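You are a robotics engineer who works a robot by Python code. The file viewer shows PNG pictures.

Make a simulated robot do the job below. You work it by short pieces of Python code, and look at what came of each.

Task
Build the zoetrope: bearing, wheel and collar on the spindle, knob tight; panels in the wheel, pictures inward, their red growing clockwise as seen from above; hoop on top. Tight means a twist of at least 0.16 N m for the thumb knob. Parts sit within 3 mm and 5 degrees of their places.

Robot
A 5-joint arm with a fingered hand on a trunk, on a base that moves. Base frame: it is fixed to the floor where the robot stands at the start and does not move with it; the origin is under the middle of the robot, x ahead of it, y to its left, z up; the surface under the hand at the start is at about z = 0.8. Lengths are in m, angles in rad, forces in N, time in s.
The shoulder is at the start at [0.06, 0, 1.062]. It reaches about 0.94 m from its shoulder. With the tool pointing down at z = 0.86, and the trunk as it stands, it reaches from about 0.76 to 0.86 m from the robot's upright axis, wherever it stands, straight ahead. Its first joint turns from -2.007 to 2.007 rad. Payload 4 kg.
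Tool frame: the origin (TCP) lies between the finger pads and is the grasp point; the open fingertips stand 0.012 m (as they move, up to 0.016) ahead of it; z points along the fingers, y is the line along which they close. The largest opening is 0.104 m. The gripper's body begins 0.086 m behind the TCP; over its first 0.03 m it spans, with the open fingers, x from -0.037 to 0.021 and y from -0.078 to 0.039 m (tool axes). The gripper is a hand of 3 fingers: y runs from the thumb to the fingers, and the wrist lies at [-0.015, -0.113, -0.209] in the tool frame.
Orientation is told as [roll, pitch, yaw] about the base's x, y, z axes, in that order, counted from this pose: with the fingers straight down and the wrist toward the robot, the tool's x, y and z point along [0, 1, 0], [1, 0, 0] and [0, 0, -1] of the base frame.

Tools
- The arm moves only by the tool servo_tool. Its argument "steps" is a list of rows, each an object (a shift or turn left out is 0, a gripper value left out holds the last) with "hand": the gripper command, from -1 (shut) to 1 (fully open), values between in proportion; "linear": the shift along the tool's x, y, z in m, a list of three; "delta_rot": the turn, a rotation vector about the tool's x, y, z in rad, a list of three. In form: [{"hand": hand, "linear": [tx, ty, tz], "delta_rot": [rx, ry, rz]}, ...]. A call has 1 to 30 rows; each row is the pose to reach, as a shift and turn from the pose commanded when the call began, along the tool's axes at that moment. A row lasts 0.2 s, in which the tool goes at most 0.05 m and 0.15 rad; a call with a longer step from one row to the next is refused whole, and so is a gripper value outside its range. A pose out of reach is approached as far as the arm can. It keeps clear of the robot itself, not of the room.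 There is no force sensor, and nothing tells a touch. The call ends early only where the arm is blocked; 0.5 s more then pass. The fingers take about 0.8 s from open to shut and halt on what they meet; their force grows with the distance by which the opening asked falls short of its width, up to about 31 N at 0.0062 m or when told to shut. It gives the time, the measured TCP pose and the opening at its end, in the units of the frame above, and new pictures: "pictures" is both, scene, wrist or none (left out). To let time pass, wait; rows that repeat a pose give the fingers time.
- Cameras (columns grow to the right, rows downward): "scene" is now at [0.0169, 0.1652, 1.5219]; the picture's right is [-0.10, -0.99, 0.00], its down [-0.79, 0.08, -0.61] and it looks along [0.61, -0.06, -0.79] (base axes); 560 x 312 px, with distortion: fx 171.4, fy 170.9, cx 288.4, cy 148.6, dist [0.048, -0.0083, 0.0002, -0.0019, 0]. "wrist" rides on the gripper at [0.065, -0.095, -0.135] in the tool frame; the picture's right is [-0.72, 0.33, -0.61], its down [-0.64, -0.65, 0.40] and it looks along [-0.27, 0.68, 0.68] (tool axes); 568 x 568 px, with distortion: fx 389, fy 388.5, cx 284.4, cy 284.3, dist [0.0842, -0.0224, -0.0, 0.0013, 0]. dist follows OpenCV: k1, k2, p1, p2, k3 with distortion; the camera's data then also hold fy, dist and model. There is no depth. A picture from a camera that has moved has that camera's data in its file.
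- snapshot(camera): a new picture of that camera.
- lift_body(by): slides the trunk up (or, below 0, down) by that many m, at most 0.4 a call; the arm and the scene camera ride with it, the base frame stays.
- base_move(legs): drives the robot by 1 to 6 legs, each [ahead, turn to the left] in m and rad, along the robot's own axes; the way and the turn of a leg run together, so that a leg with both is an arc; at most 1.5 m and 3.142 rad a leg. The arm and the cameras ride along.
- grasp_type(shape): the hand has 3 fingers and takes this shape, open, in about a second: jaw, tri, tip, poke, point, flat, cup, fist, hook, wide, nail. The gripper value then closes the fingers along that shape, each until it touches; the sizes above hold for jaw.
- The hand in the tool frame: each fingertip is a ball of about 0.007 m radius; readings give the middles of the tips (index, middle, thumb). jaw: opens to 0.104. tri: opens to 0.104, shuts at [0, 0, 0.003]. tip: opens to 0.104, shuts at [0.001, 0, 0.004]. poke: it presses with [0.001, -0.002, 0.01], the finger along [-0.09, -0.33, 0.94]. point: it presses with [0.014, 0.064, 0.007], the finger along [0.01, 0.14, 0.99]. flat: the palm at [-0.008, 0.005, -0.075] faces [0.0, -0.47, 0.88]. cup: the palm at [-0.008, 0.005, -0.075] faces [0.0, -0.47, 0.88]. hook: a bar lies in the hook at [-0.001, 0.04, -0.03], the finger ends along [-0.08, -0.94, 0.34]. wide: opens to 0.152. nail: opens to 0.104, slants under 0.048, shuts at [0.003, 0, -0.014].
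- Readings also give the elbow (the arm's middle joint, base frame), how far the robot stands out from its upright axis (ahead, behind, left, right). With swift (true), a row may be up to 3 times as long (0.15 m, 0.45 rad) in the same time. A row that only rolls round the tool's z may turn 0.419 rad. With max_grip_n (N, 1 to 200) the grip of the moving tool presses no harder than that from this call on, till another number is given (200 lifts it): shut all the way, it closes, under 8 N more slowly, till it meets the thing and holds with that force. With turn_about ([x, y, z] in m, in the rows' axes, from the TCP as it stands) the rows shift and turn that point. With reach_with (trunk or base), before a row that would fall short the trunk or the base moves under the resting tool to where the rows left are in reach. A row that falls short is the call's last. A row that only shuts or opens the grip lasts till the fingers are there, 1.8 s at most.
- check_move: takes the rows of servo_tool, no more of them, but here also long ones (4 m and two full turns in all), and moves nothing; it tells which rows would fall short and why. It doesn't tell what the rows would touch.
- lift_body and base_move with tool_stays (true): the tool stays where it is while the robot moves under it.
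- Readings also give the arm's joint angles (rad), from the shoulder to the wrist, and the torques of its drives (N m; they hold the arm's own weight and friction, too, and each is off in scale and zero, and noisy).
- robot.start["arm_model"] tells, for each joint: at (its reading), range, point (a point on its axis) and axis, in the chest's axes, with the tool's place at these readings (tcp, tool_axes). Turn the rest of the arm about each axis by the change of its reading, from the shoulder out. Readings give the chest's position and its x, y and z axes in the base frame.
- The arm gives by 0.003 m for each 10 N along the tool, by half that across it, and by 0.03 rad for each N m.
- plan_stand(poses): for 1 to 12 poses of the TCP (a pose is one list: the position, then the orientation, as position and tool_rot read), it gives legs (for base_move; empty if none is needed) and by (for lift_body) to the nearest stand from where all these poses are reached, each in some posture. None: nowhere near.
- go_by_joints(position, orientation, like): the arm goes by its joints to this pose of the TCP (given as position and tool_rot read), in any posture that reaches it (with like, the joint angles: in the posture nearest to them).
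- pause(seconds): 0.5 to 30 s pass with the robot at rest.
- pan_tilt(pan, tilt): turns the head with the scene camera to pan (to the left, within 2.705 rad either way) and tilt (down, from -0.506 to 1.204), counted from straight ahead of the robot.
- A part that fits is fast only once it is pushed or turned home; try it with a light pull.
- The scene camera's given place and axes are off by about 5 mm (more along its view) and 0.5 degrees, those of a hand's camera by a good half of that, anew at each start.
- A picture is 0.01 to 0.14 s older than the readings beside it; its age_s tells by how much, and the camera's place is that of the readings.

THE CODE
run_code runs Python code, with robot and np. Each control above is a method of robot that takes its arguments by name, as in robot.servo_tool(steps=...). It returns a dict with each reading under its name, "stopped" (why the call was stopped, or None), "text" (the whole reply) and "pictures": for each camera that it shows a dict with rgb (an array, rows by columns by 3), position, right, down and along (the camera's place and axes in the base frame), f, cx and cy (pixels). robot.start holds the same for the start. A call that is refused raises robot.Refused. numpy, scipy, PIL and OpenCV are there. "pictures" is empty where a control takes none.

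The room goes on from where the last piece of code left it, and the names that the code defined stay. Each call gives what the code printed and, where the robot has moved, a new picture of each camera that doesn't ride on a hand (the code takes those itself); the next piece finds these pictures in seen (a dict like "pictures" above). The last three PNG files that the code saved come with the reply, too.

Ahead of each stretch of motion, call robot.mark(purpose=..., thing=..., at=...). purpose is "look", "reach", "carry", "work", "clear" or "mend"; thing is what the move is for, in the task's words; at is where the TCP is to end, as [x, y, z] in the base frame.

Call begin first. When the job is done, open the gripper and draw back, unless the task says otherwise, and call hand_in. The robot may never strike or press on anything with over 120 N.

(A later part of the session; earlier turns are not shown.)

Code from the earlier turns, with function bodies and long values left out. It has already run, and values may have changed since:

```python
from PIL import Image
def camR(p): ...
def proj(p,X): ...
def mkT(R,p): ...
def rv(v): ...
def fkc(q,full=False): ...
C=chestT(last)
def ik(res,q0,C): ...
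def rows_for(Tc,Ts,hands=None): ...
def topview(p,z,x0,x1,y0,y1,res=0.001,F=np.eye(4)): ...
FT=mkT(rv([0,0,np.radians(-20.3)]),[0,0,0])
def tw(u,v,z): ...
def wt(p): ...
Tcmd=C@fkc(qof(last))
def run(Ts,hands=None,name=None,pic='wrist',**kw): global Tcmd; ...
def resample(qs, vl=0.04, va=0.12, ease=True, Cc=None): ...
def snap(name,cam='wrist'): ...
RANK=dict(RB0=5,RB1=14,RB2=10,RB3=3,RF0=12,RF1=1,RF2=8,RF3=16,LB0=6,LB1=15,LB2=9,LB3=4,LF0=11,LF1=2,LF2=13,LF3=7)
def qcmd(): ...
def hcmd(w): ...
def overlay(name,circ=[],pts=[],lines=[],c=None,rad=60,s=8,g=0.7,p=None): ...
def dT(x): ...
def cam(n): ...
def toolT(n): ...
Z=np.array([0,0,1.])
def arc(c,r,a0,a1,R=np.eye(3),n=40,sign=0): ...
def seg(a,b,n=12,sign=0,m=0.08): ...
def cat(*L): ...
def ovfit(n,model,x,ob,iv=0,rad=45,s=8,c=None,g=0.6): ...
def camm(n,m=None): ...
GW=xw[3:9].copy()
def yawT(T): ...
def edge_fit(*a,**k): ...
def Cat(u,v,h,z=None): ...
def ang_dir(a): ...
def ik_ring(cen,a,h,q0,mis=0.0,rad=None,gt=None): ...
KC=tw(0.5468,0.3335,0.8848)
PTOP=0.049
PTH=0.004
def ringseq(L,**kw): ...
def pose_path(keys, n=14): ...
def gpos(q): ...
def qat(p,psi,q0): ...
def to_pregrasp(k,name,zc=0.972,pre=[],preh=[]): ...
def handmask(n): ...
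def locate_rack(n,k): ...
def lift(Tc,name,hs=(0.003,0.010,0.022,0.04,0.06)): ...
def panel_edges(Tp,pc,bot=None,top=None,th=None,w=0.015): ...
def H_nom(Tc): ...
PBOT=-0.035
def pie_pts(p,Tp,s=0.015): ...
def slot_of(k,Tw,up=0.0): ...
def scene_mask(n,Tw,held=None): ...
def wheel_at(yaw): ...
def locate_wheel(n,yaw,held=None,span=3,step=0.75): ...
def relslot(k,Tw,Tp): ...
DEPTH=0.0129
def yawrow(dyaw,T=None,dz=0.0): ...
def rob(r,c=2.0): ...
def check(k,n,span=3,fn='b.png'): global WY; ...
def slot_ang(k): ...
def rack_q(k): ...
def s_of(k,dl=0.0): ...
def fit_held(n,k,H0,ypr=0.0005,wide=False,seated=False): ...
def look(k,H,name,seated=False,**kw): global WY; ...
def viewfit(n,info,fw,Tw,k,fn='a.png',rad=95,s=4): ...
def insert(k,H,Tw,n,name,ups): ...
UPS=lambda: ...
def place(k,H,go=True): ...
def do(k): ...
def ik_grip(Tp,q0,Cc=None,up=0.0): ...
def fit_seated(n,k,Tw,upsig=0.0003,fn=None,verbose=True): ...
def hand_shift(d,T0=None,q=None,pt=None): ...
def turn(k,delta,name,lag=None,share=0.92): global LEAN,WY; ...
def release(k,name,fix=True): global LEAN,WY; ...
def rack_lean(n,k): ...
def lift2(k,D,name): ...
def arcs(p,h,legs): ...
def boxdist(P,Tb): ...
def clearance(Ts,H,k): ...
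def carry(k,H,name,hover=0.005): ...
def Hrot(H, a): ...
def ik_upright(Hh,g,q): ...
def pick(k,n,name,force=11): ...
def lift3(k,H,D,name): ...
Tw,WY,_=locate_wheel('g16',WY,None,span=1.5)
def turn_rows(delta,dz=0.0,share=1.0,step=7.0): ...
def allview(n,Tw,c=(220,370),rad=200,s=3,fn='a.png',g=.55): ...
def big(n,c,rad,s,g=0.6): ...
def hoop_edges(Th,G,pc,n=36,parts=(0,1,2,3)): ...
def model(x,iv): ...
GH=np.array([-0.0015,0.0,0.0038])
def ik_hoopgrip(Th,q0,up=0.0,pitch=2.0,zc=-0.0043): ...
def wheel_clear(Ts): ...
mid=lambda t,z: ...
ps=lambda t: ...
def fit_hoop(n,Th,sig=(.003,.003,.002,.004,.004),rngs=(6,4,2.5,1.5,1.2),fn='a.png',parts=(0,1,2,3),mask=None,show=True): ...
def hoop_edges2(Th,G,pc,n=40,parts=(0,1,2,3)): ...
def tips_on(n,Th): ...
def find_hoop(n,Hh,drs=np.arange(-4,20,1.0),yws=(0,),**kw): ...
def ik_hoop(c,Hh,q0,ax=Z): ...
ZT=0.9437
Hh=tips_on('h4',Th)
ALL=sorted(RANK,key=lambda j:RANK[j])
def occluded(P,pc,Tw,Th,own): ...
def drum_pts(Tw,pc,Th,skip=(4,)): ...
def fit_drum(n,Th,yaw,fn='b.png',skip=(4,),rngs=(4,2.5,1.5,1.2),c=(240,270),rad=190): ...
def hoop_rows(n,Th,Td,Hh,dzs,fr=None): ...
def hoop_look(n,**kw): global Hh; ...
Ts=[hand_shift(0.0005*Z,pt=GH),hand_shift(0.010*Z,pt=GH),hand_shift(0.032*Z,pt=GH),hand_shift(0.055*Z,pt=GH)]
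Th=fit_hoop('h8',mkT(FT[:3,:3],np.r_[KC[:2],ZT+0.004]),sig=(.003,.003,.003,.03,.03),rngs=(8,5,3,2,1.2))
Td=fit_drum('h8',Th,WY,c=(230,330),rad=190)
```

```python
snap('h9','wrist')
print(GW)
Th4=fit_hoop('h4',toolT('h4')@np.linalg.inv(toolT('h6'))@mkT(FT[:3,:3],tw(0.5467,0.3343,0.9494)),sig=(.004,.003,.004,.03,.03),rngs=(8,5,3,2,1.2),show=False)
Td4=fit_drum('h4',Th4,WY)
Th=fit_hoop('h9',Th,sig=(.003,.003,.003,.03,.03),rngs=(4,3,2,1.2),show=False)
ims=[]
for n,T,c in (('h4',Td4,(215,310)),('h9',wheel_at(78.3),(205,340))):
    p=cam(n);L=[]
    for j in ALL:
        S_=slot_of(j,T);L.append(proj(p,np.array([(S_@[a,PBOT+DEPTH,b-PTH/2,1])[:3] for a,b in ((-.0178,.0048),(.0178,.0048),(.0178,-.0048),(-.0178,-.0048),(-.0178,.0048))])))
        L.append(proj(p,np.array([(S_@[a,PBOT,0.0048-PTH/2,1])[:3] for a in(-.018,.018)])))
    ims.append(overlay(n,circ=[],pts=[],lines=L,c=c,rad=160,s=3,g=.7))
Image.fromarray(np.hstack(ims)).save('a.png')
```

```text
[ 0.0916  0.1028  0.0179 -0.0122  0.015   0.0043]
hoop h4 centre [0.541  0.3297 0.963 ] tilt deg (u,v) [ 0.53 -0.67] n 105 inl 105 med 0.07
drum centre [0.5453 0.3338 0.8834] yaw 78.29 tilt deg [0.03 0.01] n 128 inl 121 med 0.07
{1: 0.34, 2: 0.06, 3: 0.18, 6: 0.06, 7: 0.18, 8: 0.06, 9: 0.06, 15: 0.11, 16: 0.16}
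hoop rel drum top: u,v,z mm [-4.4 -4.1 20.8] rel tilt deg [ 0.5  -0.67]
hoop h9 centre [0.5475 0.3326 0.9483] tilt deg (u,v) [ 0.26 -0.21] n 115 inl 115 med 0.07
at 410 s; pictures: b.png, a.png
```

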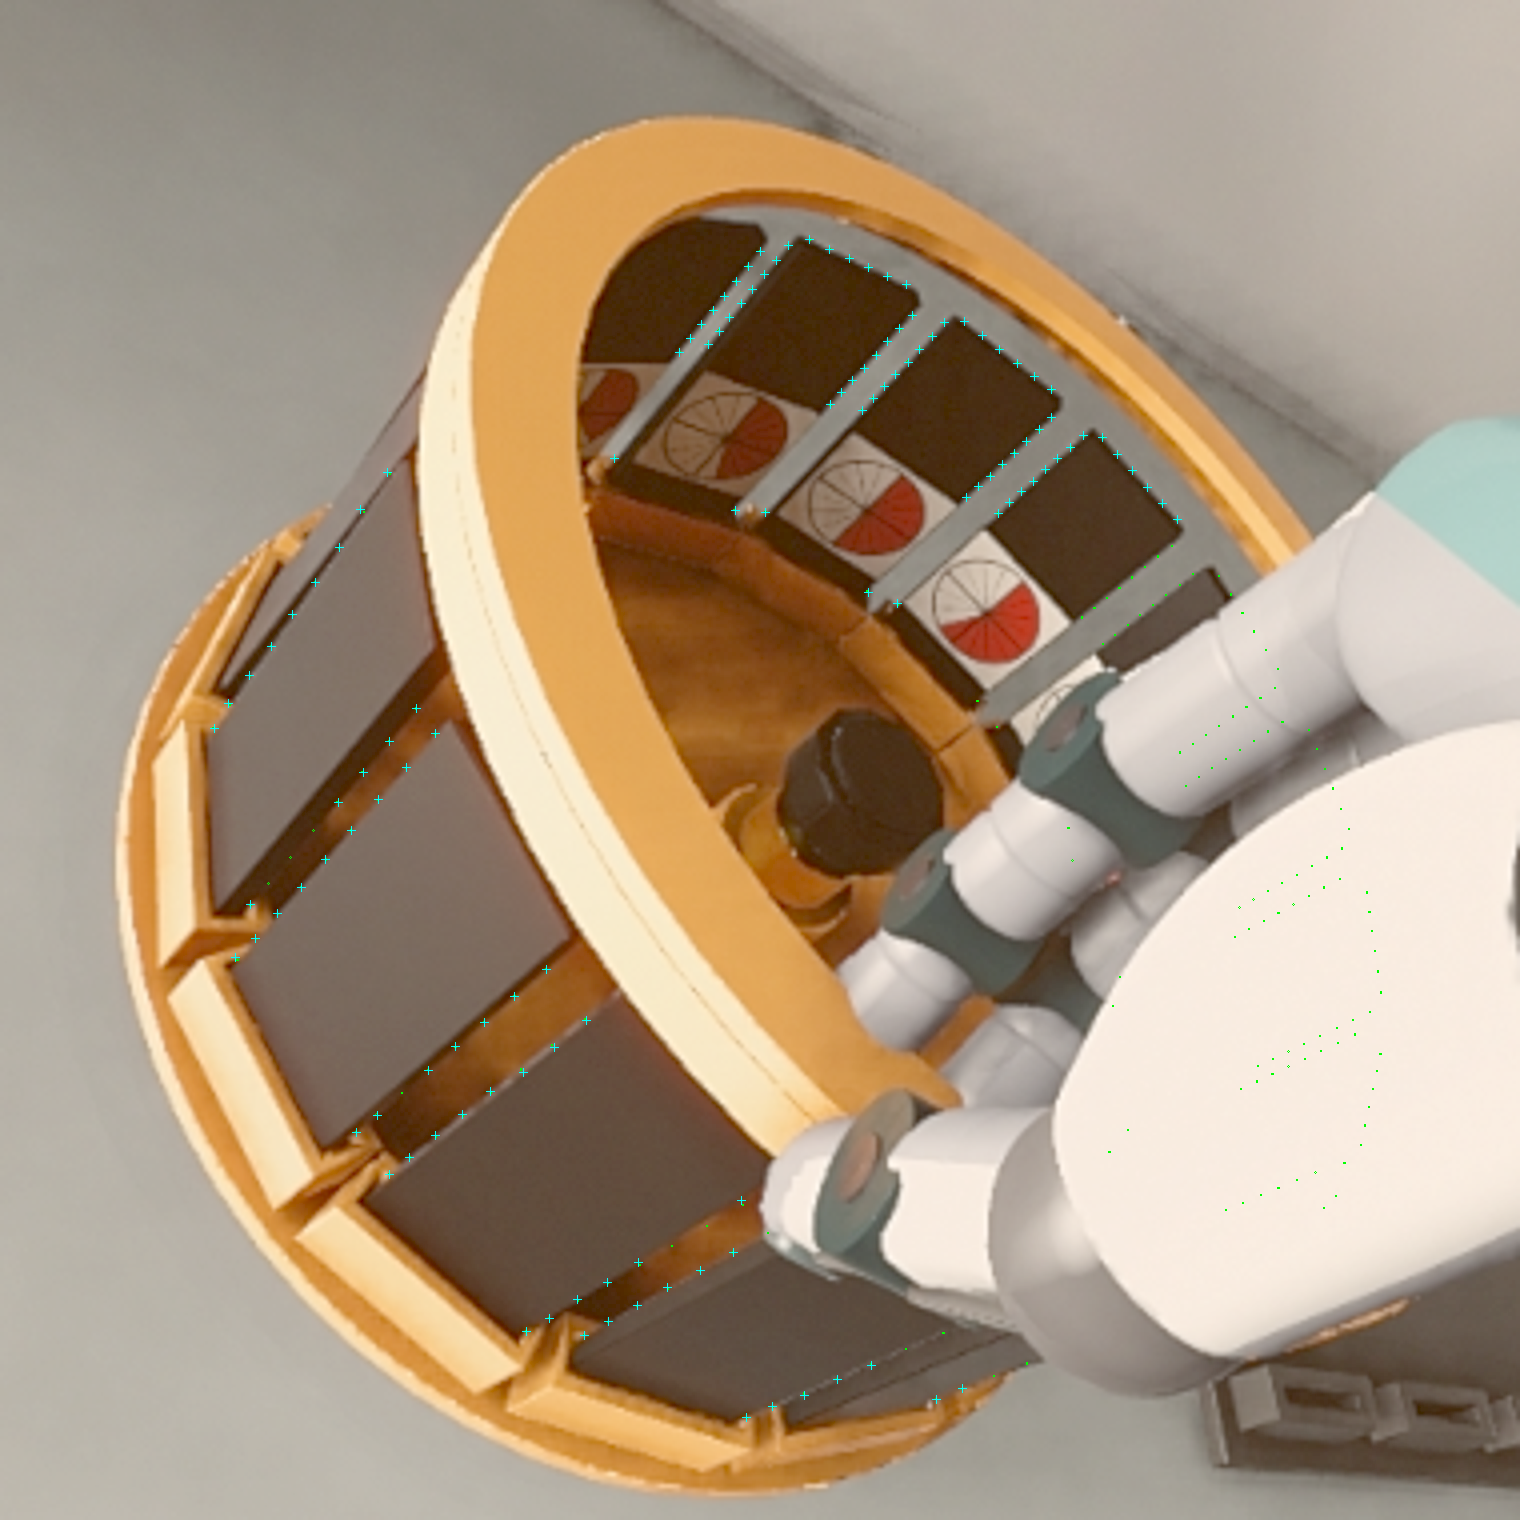

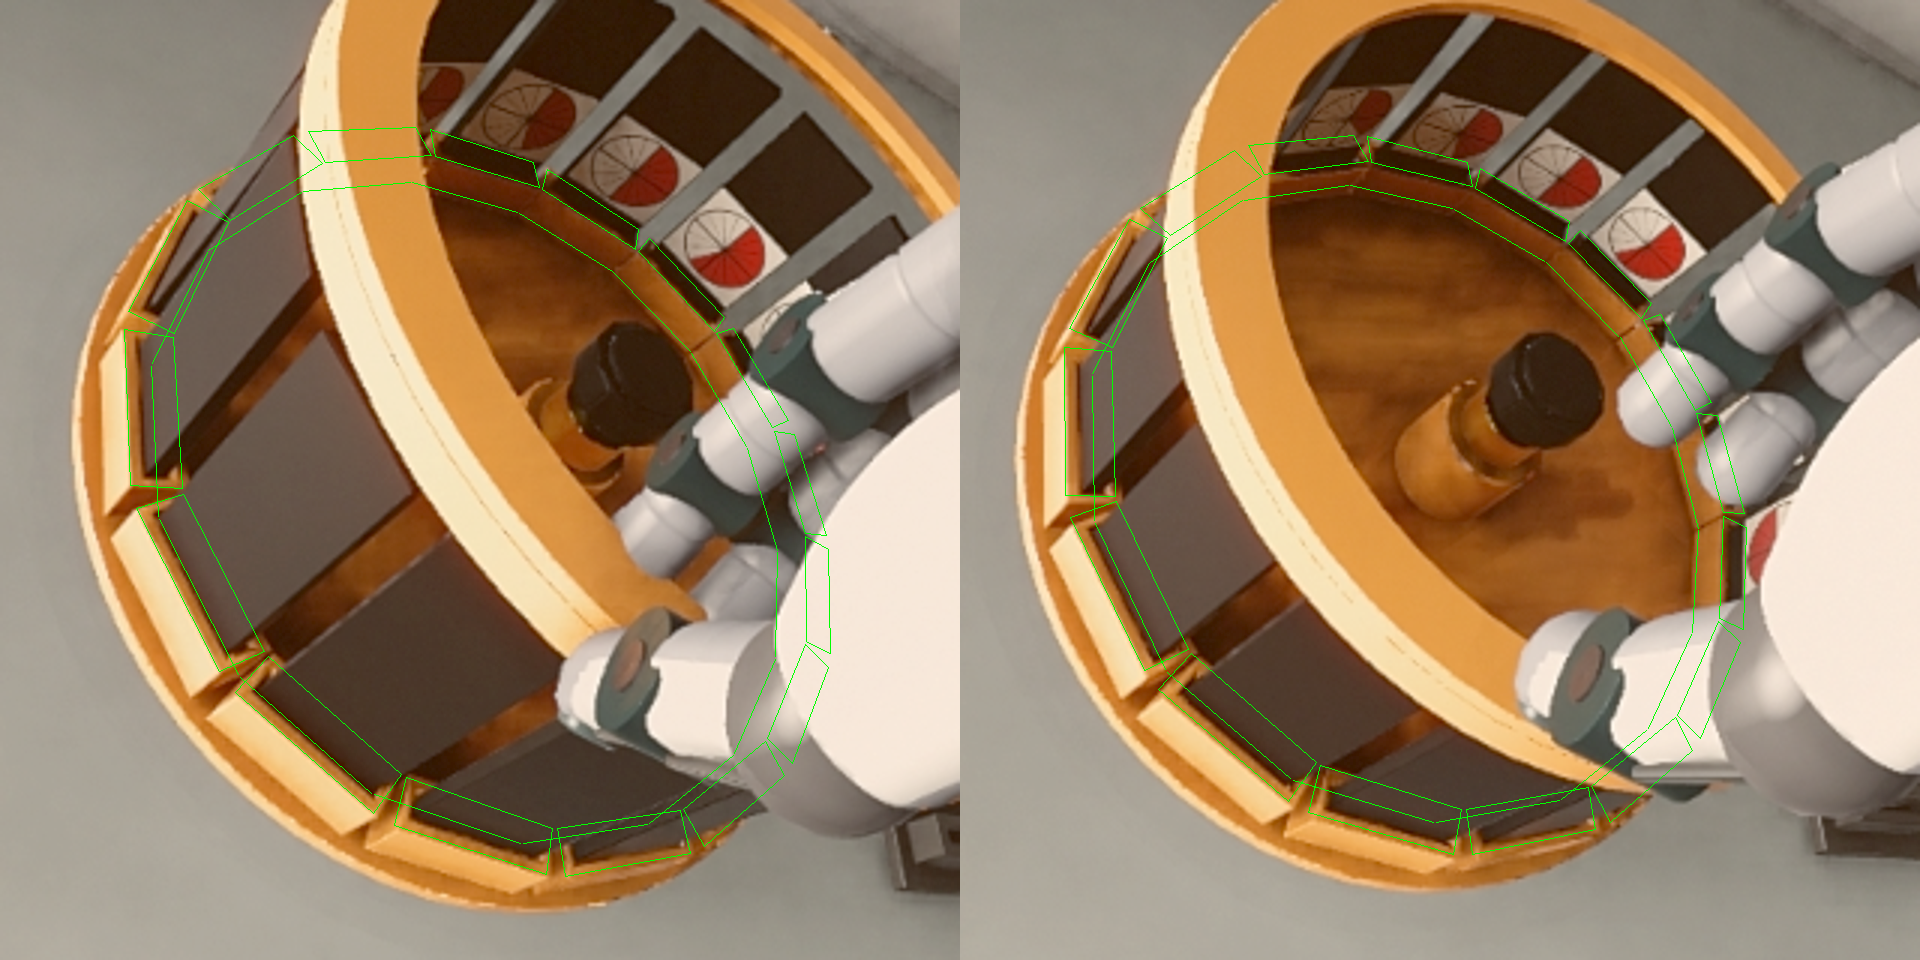

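```python
def wheel_only_pts(T0,pc,Th,rim):
    ri,ro,hl,dz=GW[:4];E=[];l=(pc-T0[:3,3])@T0[:3,:3];a=np.degrees(np.arctan2(l[1],l[0]))
    for k_ in range(16):
        A=mkT(rv([0,0,k_*np.pi/8]),[0,0,dz]);f=lambda x,y,z=0:A[:3,3]+A[:3,0]*x+A[:3,1]*y+z*Z
        side=l@A[:3,0]
        if side>ro+0.01: E+=[seg(f(ro,-hl),f(ro,hl),7),seg(f(ro,-hl,-DEPTH),f(ro,hl,-DEPTH),7)]+[seg(f(ro,s*hl,-0.002),f(ro,s*hl,-0.011),3) for s in(-1,1)]
        elif side<ri-0.03: E+=[seg(f(ri,hl),f(ri,-hl),7),seg(f(ri,hl,-DEPTH),f(ri,-hl,-DEPTH),7)]
    ao=np.degrees(np.arccos(rim[0]/np.hypot(l[0],l[1])))
    E.append(arc([0,0,rim[1]],rim[0],a-ao+5,a+ao-5,np.eye(3),40))
    P,Tg,_=cat(*E);ok=~occluded(P@T0[:3,:3].T+T0[:3,3],pc,T0,Th,np.zeros(len(P)));return P[ok],Tg[ok]
p=camm('h4',handmask('h4'));pc=np.array(p['position']);l=(pc-Td4[:3,3])@Td4[:3,:3];a=np.degrees(np.arctan2(l[1],l[0]))
m=lambda x,iv:arc(Td4[:3,3]+Td4[:3,2]*x[1],x[0],a-50,a+45,Td4[:3,:3],50)
xr,ob=edge_fit([p],m,[0.108,-0.029],[.003,.003],rngs=(5,3,2,1.2),thr=8);print('rim',xr,ob[0][2].sum())
def fit_wheel_only(n,Th,yaw):
    p=camm(n,handmask(n));pc=np.array(p['position']);T0=wheel_at(yaw);Pl,Tl=wheel_only_pts(T0,pc,Th,xr)
    def mod(x,iv):
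        T=T0@dT(x);return Pl@T[:3,:3].T+T[:3,3],Tl@T[:3,:3].T,np.zeros(len(Pl))
    x,ob=edge_fit([p],mod,np.zeros(6),(.002,.002,.0015,.02,.02,.02),rngs=(3,2,1.5,1.2),thr=6)
    T=T0@dT(x);e,nn,ok=ob[0];d=((proj(p,mod(x,0)[0])-e)*nn).sum(1)
    top=(T@[0,0,ZT-KC[2],1])[:3]
    print(n,'wheel',wt(T[:3,3]),'yaw %.2f'%yawT(T),'tilt',np.round(np.degrees(FT[:3,:3].T@T[:3,2])[:2],2),'n',ok.sum(),'inl',(np.abs(d[ok])<0.6).sum(),'med %.2f'%np.median(np.abs(d[ok])),'| hoop rel',np.round(FT[:3,:3].T@(Th[:3,3]-top)*1e3,1),np.round(np.degrees(FT[:3,:3].T@(Th[:3,2]-T[:3,2]))[:2],2))
    Image.fromarray(ovfit(n,mod,x,ob,c=(215,330),rad=170,s=4,g=.6)).save('a.png');return T
fit_wheel_only('h4',Th4,78.3);Tw9=fit_wheel_only('h9',Th,78.3)
def leans(n,Tw,Th):
    p=camm(n,handmask(n));pc=np.array(p['position']);Pl,Tl,own,kind=drum_pts(Tw,pc,Th,skip=())
    W=Pl@Tw[:3,:3].T+Tw[:3,3];TW=Tl@Tw[:3,:3].T
    for j in ALL:
        s=own==RANK[j]
        if s.sum()<4: continue
        S_=slot_of(j,Tw);h=((W[s]-S_[:3,3])@S_[:3,1]-PBOT)/0.084
        mod=lambda x,iv:(W[s]+np.outer(h*x[0]+(1-h)*x[2],S_[:3,0])+np.outer(h*x[1],S_[:3,2]),TW[s],np.zeros(s.sum()))
        try: x,ob=edge_fit([p],mod,np.zeros(3),(.002,.002,.0005),rngs=(3,2,1.2),thr=6)
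        except Exception: continue
        if ob[0][2].sum()>=4: print('panel',RANK[j],'top along/inward mm',np.round(x[:2]*1e3,1),'n',ob[0][2].sum())
leans('h9',Tw9,Th)
```

```text
rim [ 0.1052 -0.0337] 49
h4 wheel [0.5464 0.3339 0.8857] yaw 78.70 tilt [1.62 0.34] n 146 inl 104 med 0.37 | hoop rel [-7.1 -4.6 18.5] [-1.09 -1.  ]
h9 wheel [0.5462 0.3329 0.8843] yaw 78.69 tilt [ 0.01 -0.45] n 203 inl 151 med 0.35 | hoop rel [1.3 0.2 5.1] [0.25 0.24]
panel 1 top along/inward mm [1. 0.] n 13
panel 2 top along/inward mm [ 4.5 10.1] n 10
panel 3 top along/inward mm [ 0.3 -0.1] n 6
panel 5 top along/inward mm [-0.  -0.2] n 4
panel 6 top along/inward mm [-0.8 -1.4] n 8
panel 7 top along/inward mm [1.3 0.2] n 15
panel 8 top along/inward mm [0.4 0.3] n 16
panel 9 top along/inward mm [-0.6 -0. ] n 8
panel 16 top along/inward mm [1.1 0.1] n 11
at 410 s; pictures: a.png
```

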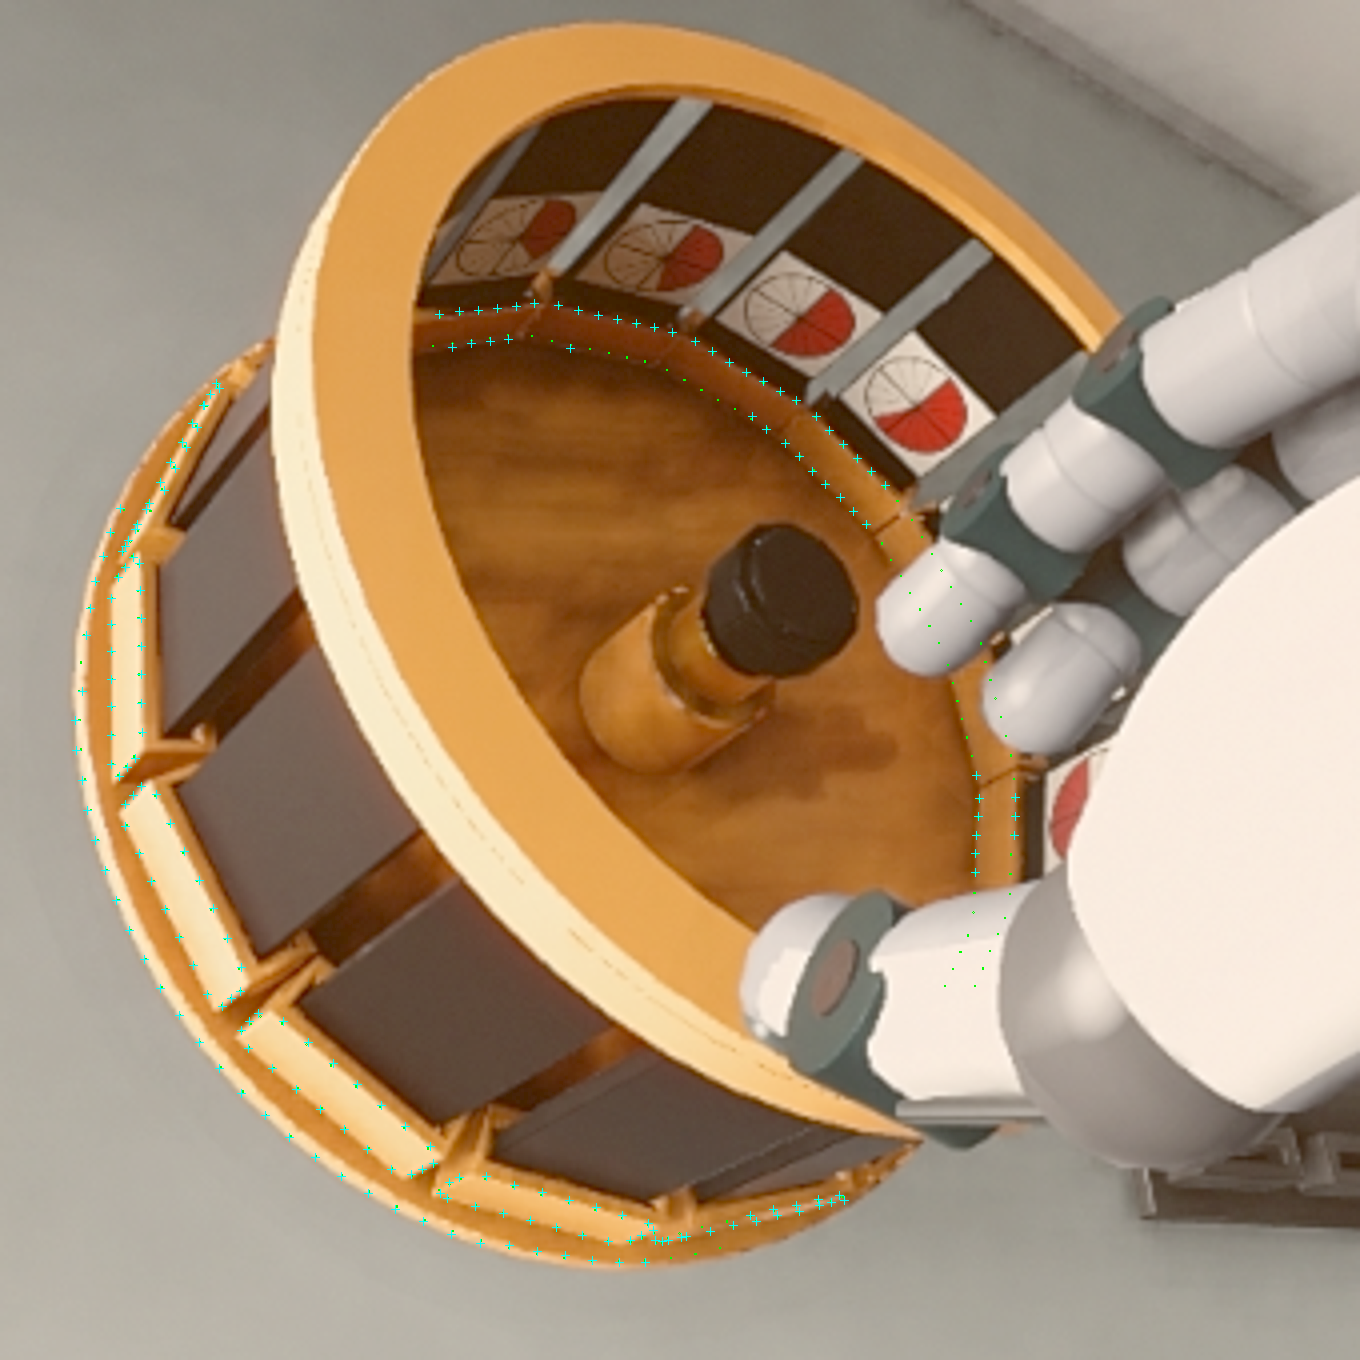

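```python
T9=toolT('h9');M9=np.linalg.inv(T9)@mkT(camR(cam('h9')),cam('h9')['position']);m=handmask('h9')
ring=arc(np.r_[KC[:2],0.948],0.1056,0,360,np.eye(3),60)[0]
def seen_from(T):
    Mc=T@M9;cc=(ring-Mc[:3,3])@Mc[:3,:3];c2=cc[:,:2]/cc[:,2:];r2=(c2**2).sum(1)[:,None];uv=c2*(1+.0842*r2-.0224*r2*r2)*389+284.3
    ins=((uv>3)&(uv<565)).all(1);return int(m[uv[ins,1].astype(int),uv[ins,0].astype(int)].sum())
res_=[]
for u in (0.38,0.42,0.46):
  for v in (0.30,0.34,0.38):
    for z in (1.08,1.12):
      for pt in (-10,0):
        g=tw(u,v,z)
        q,e=ik(lambda T:np.r_[T[:3,3]-g,0.3*T[2,0],0.3*(T[2,1]-np.sin(np.radians(pt)))],qcmd(),C)
        if e<1e-4 and q[0]<1.92 and q[1]>-0.29: res_.append((seen_from(C@fkc(q)),u,v,z,pt,np.round(q,2).tolist()))
for r_ in sorted(res_,reverse=True)[:10]: print(r_)
```

```text
(60, 0.38, 0.34, 1.12, -10, [1.86, -0.25, 2.08, 0.84, 0.0])
(60, 0.38, 0.34, 1.08, -10, [1.86, -0.22, 2.17, 0.72, 0.0])
(56, 0.42, 0.34, 1.12, 0, [1.8, -0.25, 2.13, 0.62, 0.0])
(55, 0.42, 0.34, 1.08, 0, [1.8, -0.22, 2.22, 0.5, 0.0])
(54, 0.42, 0.34, 1.12, -10, [1.8, -0.15, 1.99, 0.83, 0.0])
(52, 0.46, 0.34, 1.12, -10, [1.75, -0.05, 1.89, 0.83, 0.0])
(51, 0.46, 0.34, 1.12, 0, [1.75, -0.15, 2.04, 0.61, 0.0])
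(51, 0.42, 0.34, 1.08, -10, [1.8, -0.12, 2.08, 0.72, 0.0])
(49, 0.46, 0.34, 1.08, 0, [1.75, -0.12, 2.12, 0.49, 0.0])
(48, 0.46, 0.34, 1.08, -10, [1.75, -0.02, 1.97, 0.72, 0.0])
at 410 s; pictures: none, as the robot has not moved
```

```python
q0=qcmd();g=tw(0.41,0.34,1.085)
qf,e=ik(lambda T:np.r_[T[:3,3]-g,0.3*T[2,0],0.3*(T[2,1]-np.sin(np.radians(-10)))],q0,C)
Ts,Q=resample([q0+(qf-q0)*t for t in np.linspace(0,1,30)],vl=0.035,va=0.09)
print(np.round(qf,2),np.round([wt(T[:3,3]) for T in Ts],3),wheel_clear(Ts))
ck=robot.check_move(steps=rows_for(Tcmd,Ts,None));print(ck['text'][:400])
robot.mark(purpose='clear',thing='hoop',at=list(map(float,Ts[-1][:3,3])))
r=run(Ts,[hcmd(0.06)]*len(Ts),name='f1',max_grip_n=200)
Image.fromarray(big('f1',(284,284),(284,284),3,g=.7)).save('c.png')
Th=fit_hoop('f1',mkT(FT[:3,:3],np.r_[KC[:2],ZT+0.004]),sig=(.003,.003,.003,.03,.03),rngs=(6,4,3,2,1.2),show=False)
Tw9=fit_wheel_only('f1',Th,78.5)
```

```text
[ 1.81 -0.15  2.09  0.73  0.  ] [[0.457 0.371 1.009]
 [0.445 0.358 1.031]
 [0.43  0.348 1.055]
 [0.417 0.342 1.075]
 [0.41  0.34  1.085]] [0.055 0.075 0.097 0.115 0.124]
every row is in reach
fingertips at the last pose, as now bent (base frame): [[0.521, 0.162, 1.077], [0.506, 0.152, 1.078], [0.488, 0.197, 1.086]]
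t=411.9 stop None tab [0.4099 0.3403 1.0862] grip 0.0585 q [ 1.81  -0.155  2.091  0.733  0.005]
   err mm(table) [-0.1  0.3  1.2] rot mrad(tool) [-1.5  3.7  3.8] chest [0.213, 0.4494, 1.0626] tq [ 0.03 -6.63 -7.75 -0.39  0.02]
hoop f1 centre [0.5465 0.3329 0.9491] tilt deg (u,v) [ 0.15 -0.17] n 180 inl 178 med 0.06
f1 wheel [0.5452 0.3332 0.8852] yaw 78.63 tilt [ 0.47 -0.43] n 249 inl 227 med 0.25 | hoop rel [0.9 0.1 5. ] [-0.33  0.26]
at 412 s; pictures: scene, c.png, a.png
```

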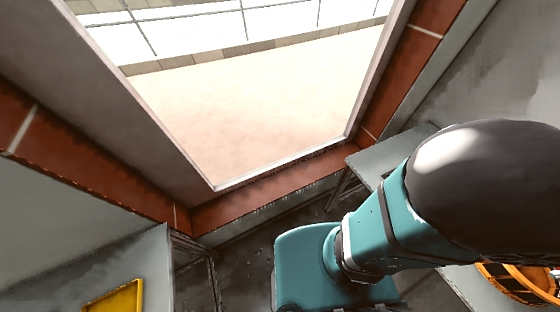

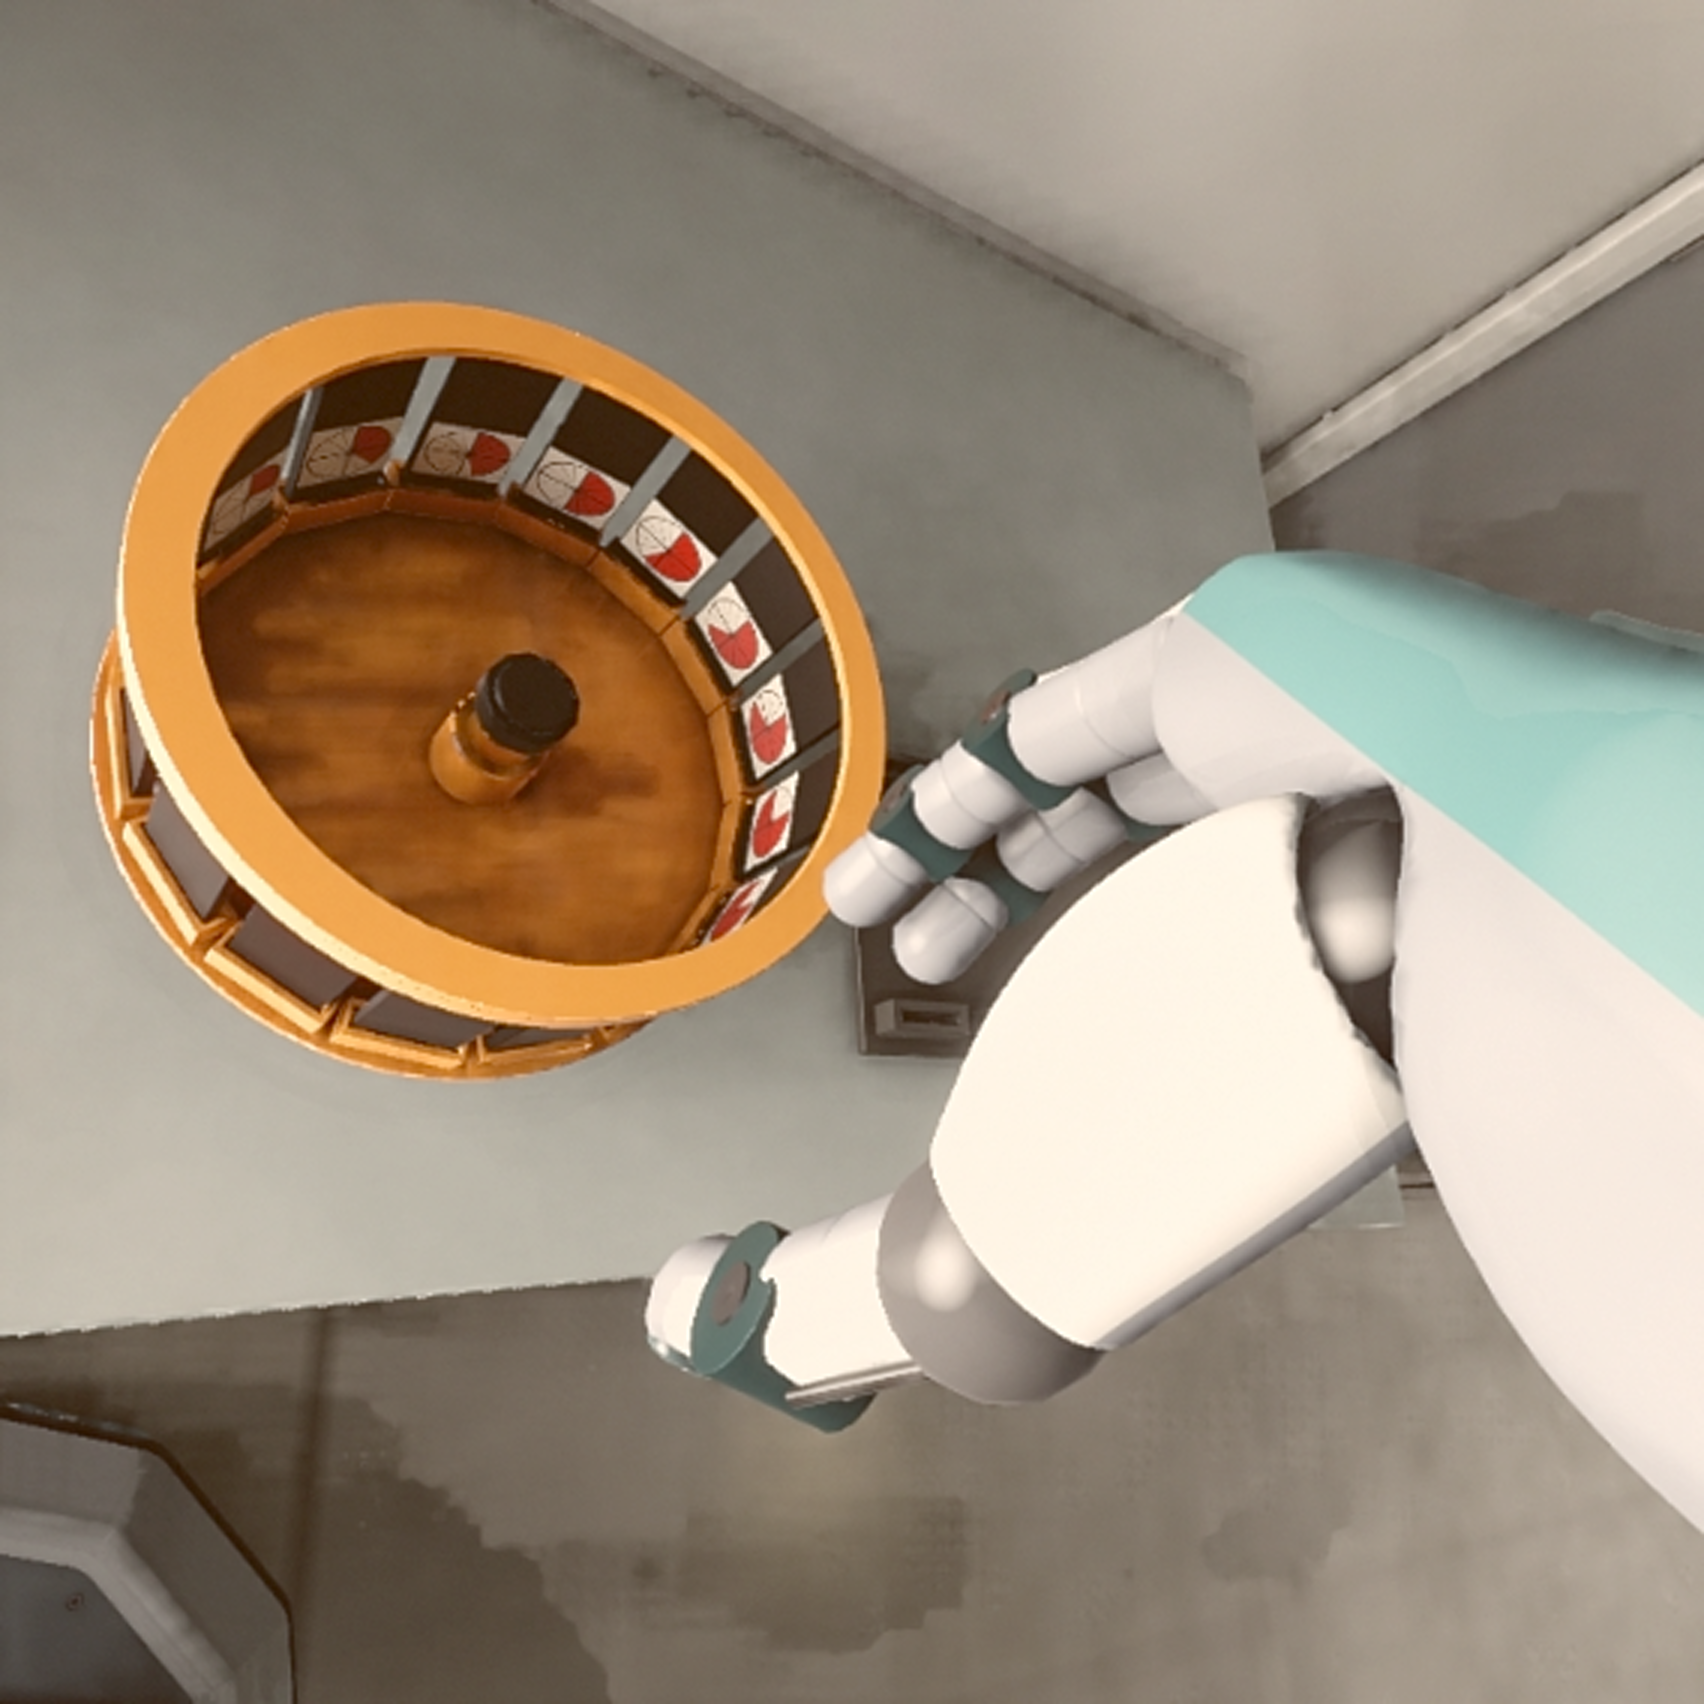

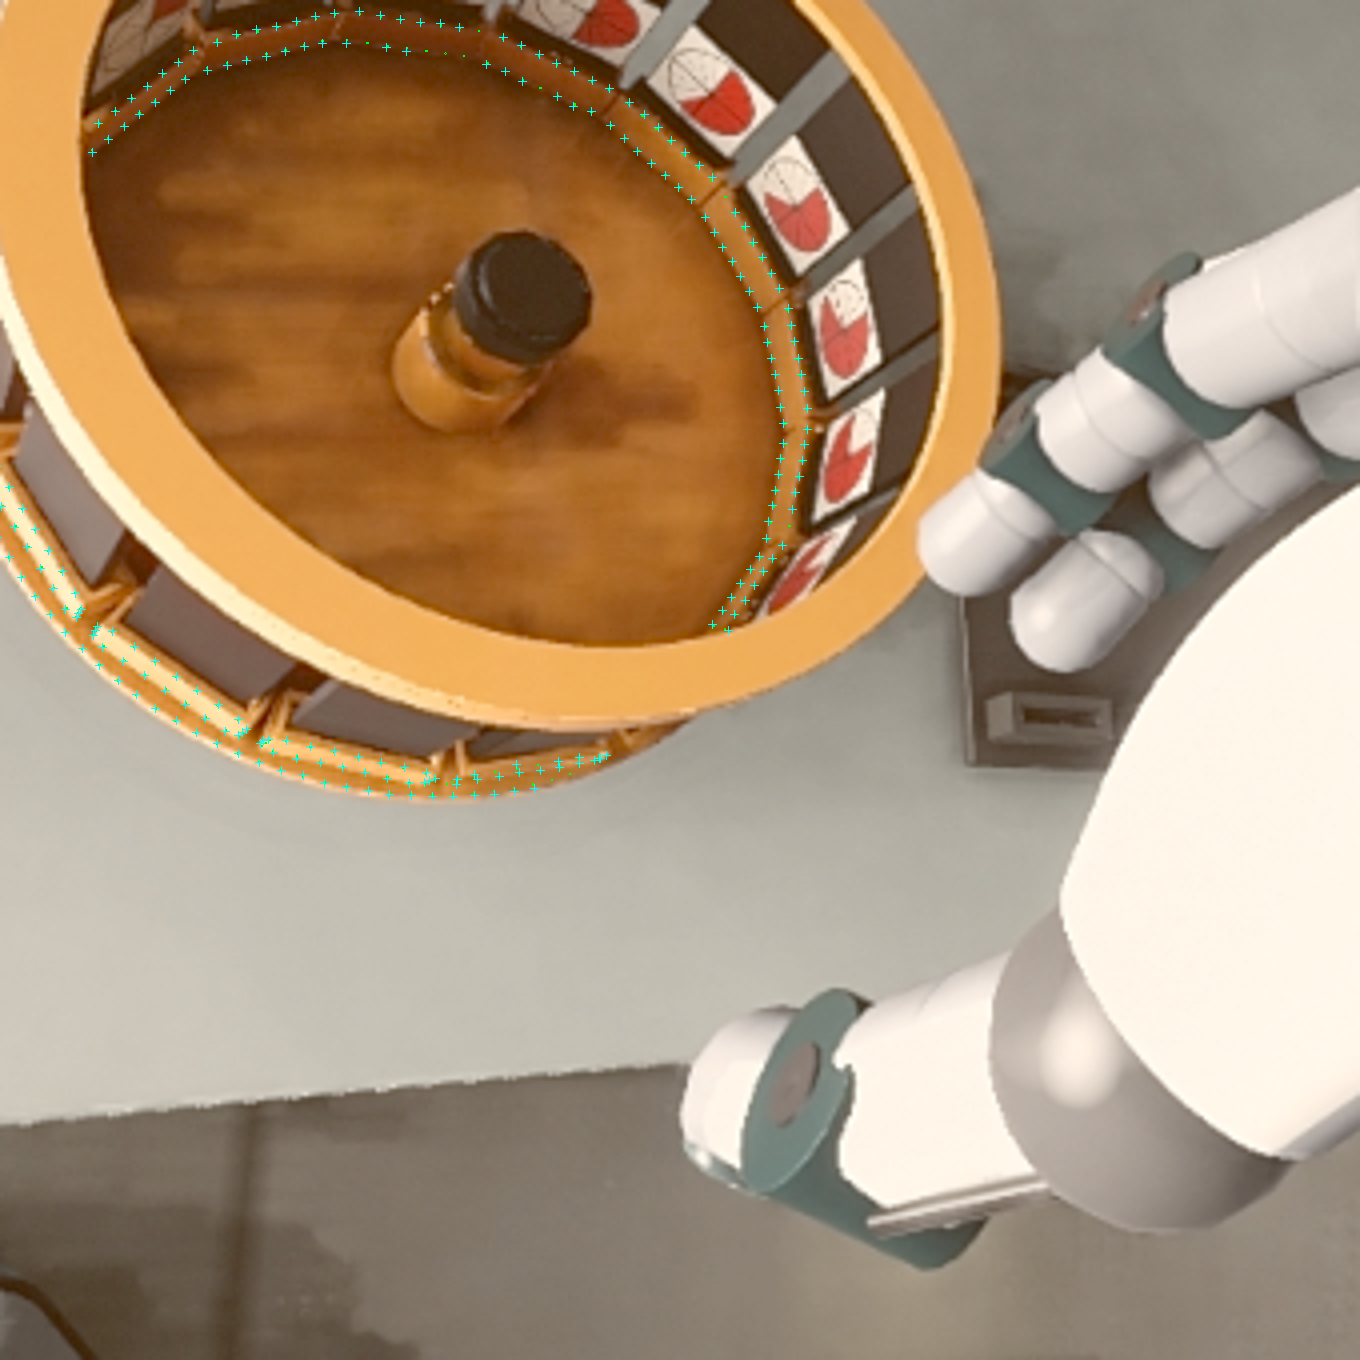

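```python
ims=[]
for n,c in (('h9',(165,380)),('f1',(150,260))):
    Th_=fit_hoop(n,mkT(FT[:3,:3],np.r_[KC[:2],ZT+0.004]),sig=(.003,.003,.003,.03,.03),rngs=(6,4,3,2,1.2),show=False);T=fit_wheel_only(n,Th_,78.5)
    p=cam(n);L=[]
    for j in ALL:
        if RANK[j] in (15,16,1,2,3):
            S_=slot_of(j,T)
            for a in(-.015,.015):
                for b in (0,-PTH): L.append(proj(p,np.array([(S_@[a,y,b,1])[:3] for y in (PBOT+DEPTH,PTOP-0.012)])))
    ims.append(overlay(n,circ=[],pts=[],lines=L,c=c,rad=120,s=4,g=.5))
Image.fromarray(np.hstack(ims)).save('b.png')
ims=[]
for n in ('w46','w47','h4','h9','f1'):
    t=topview(cam(n),0.9168,0.5468-0.022,0.5468+0.022,0.3335-0.022,0.3335+0.022,0.00012,FT)
    ims.append((255*(np.array(t)/255.)**0.45).astype(np.uint8))
Image.fromarray(np.hstack(ims)).save('c.png')
```

```text
hoop h9 centre [0.5475 0.3326 0.9483] tilt deg (u,v) [ 0.26 -0.21] n 115 inl 115 med 0.08
h9 wheel [0.5461 0.3329 0.8843] yaw 78.68 tilt [ 0.01 -0.48] n 205 inl 155 med 0.36 | hoop rel [1.4 0.2 5.1] [0.25 0.27]
hoop f1 centre [0.5465 0.3329 0.9491] tilt deg (u,v) [ 0.15 -0.17] n 180 inl 178 med 0.06
f1 wheel [0.5452 0.3332 0.8852] yaw 78.63 tilt [ 0.47 -0.43] n 249 inl 227 med 0.25 | hoop rel [0.9 0.1 5. ] [-0.33  0.26]
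at 412 s; pictures: a.png, b.png, c.png
```

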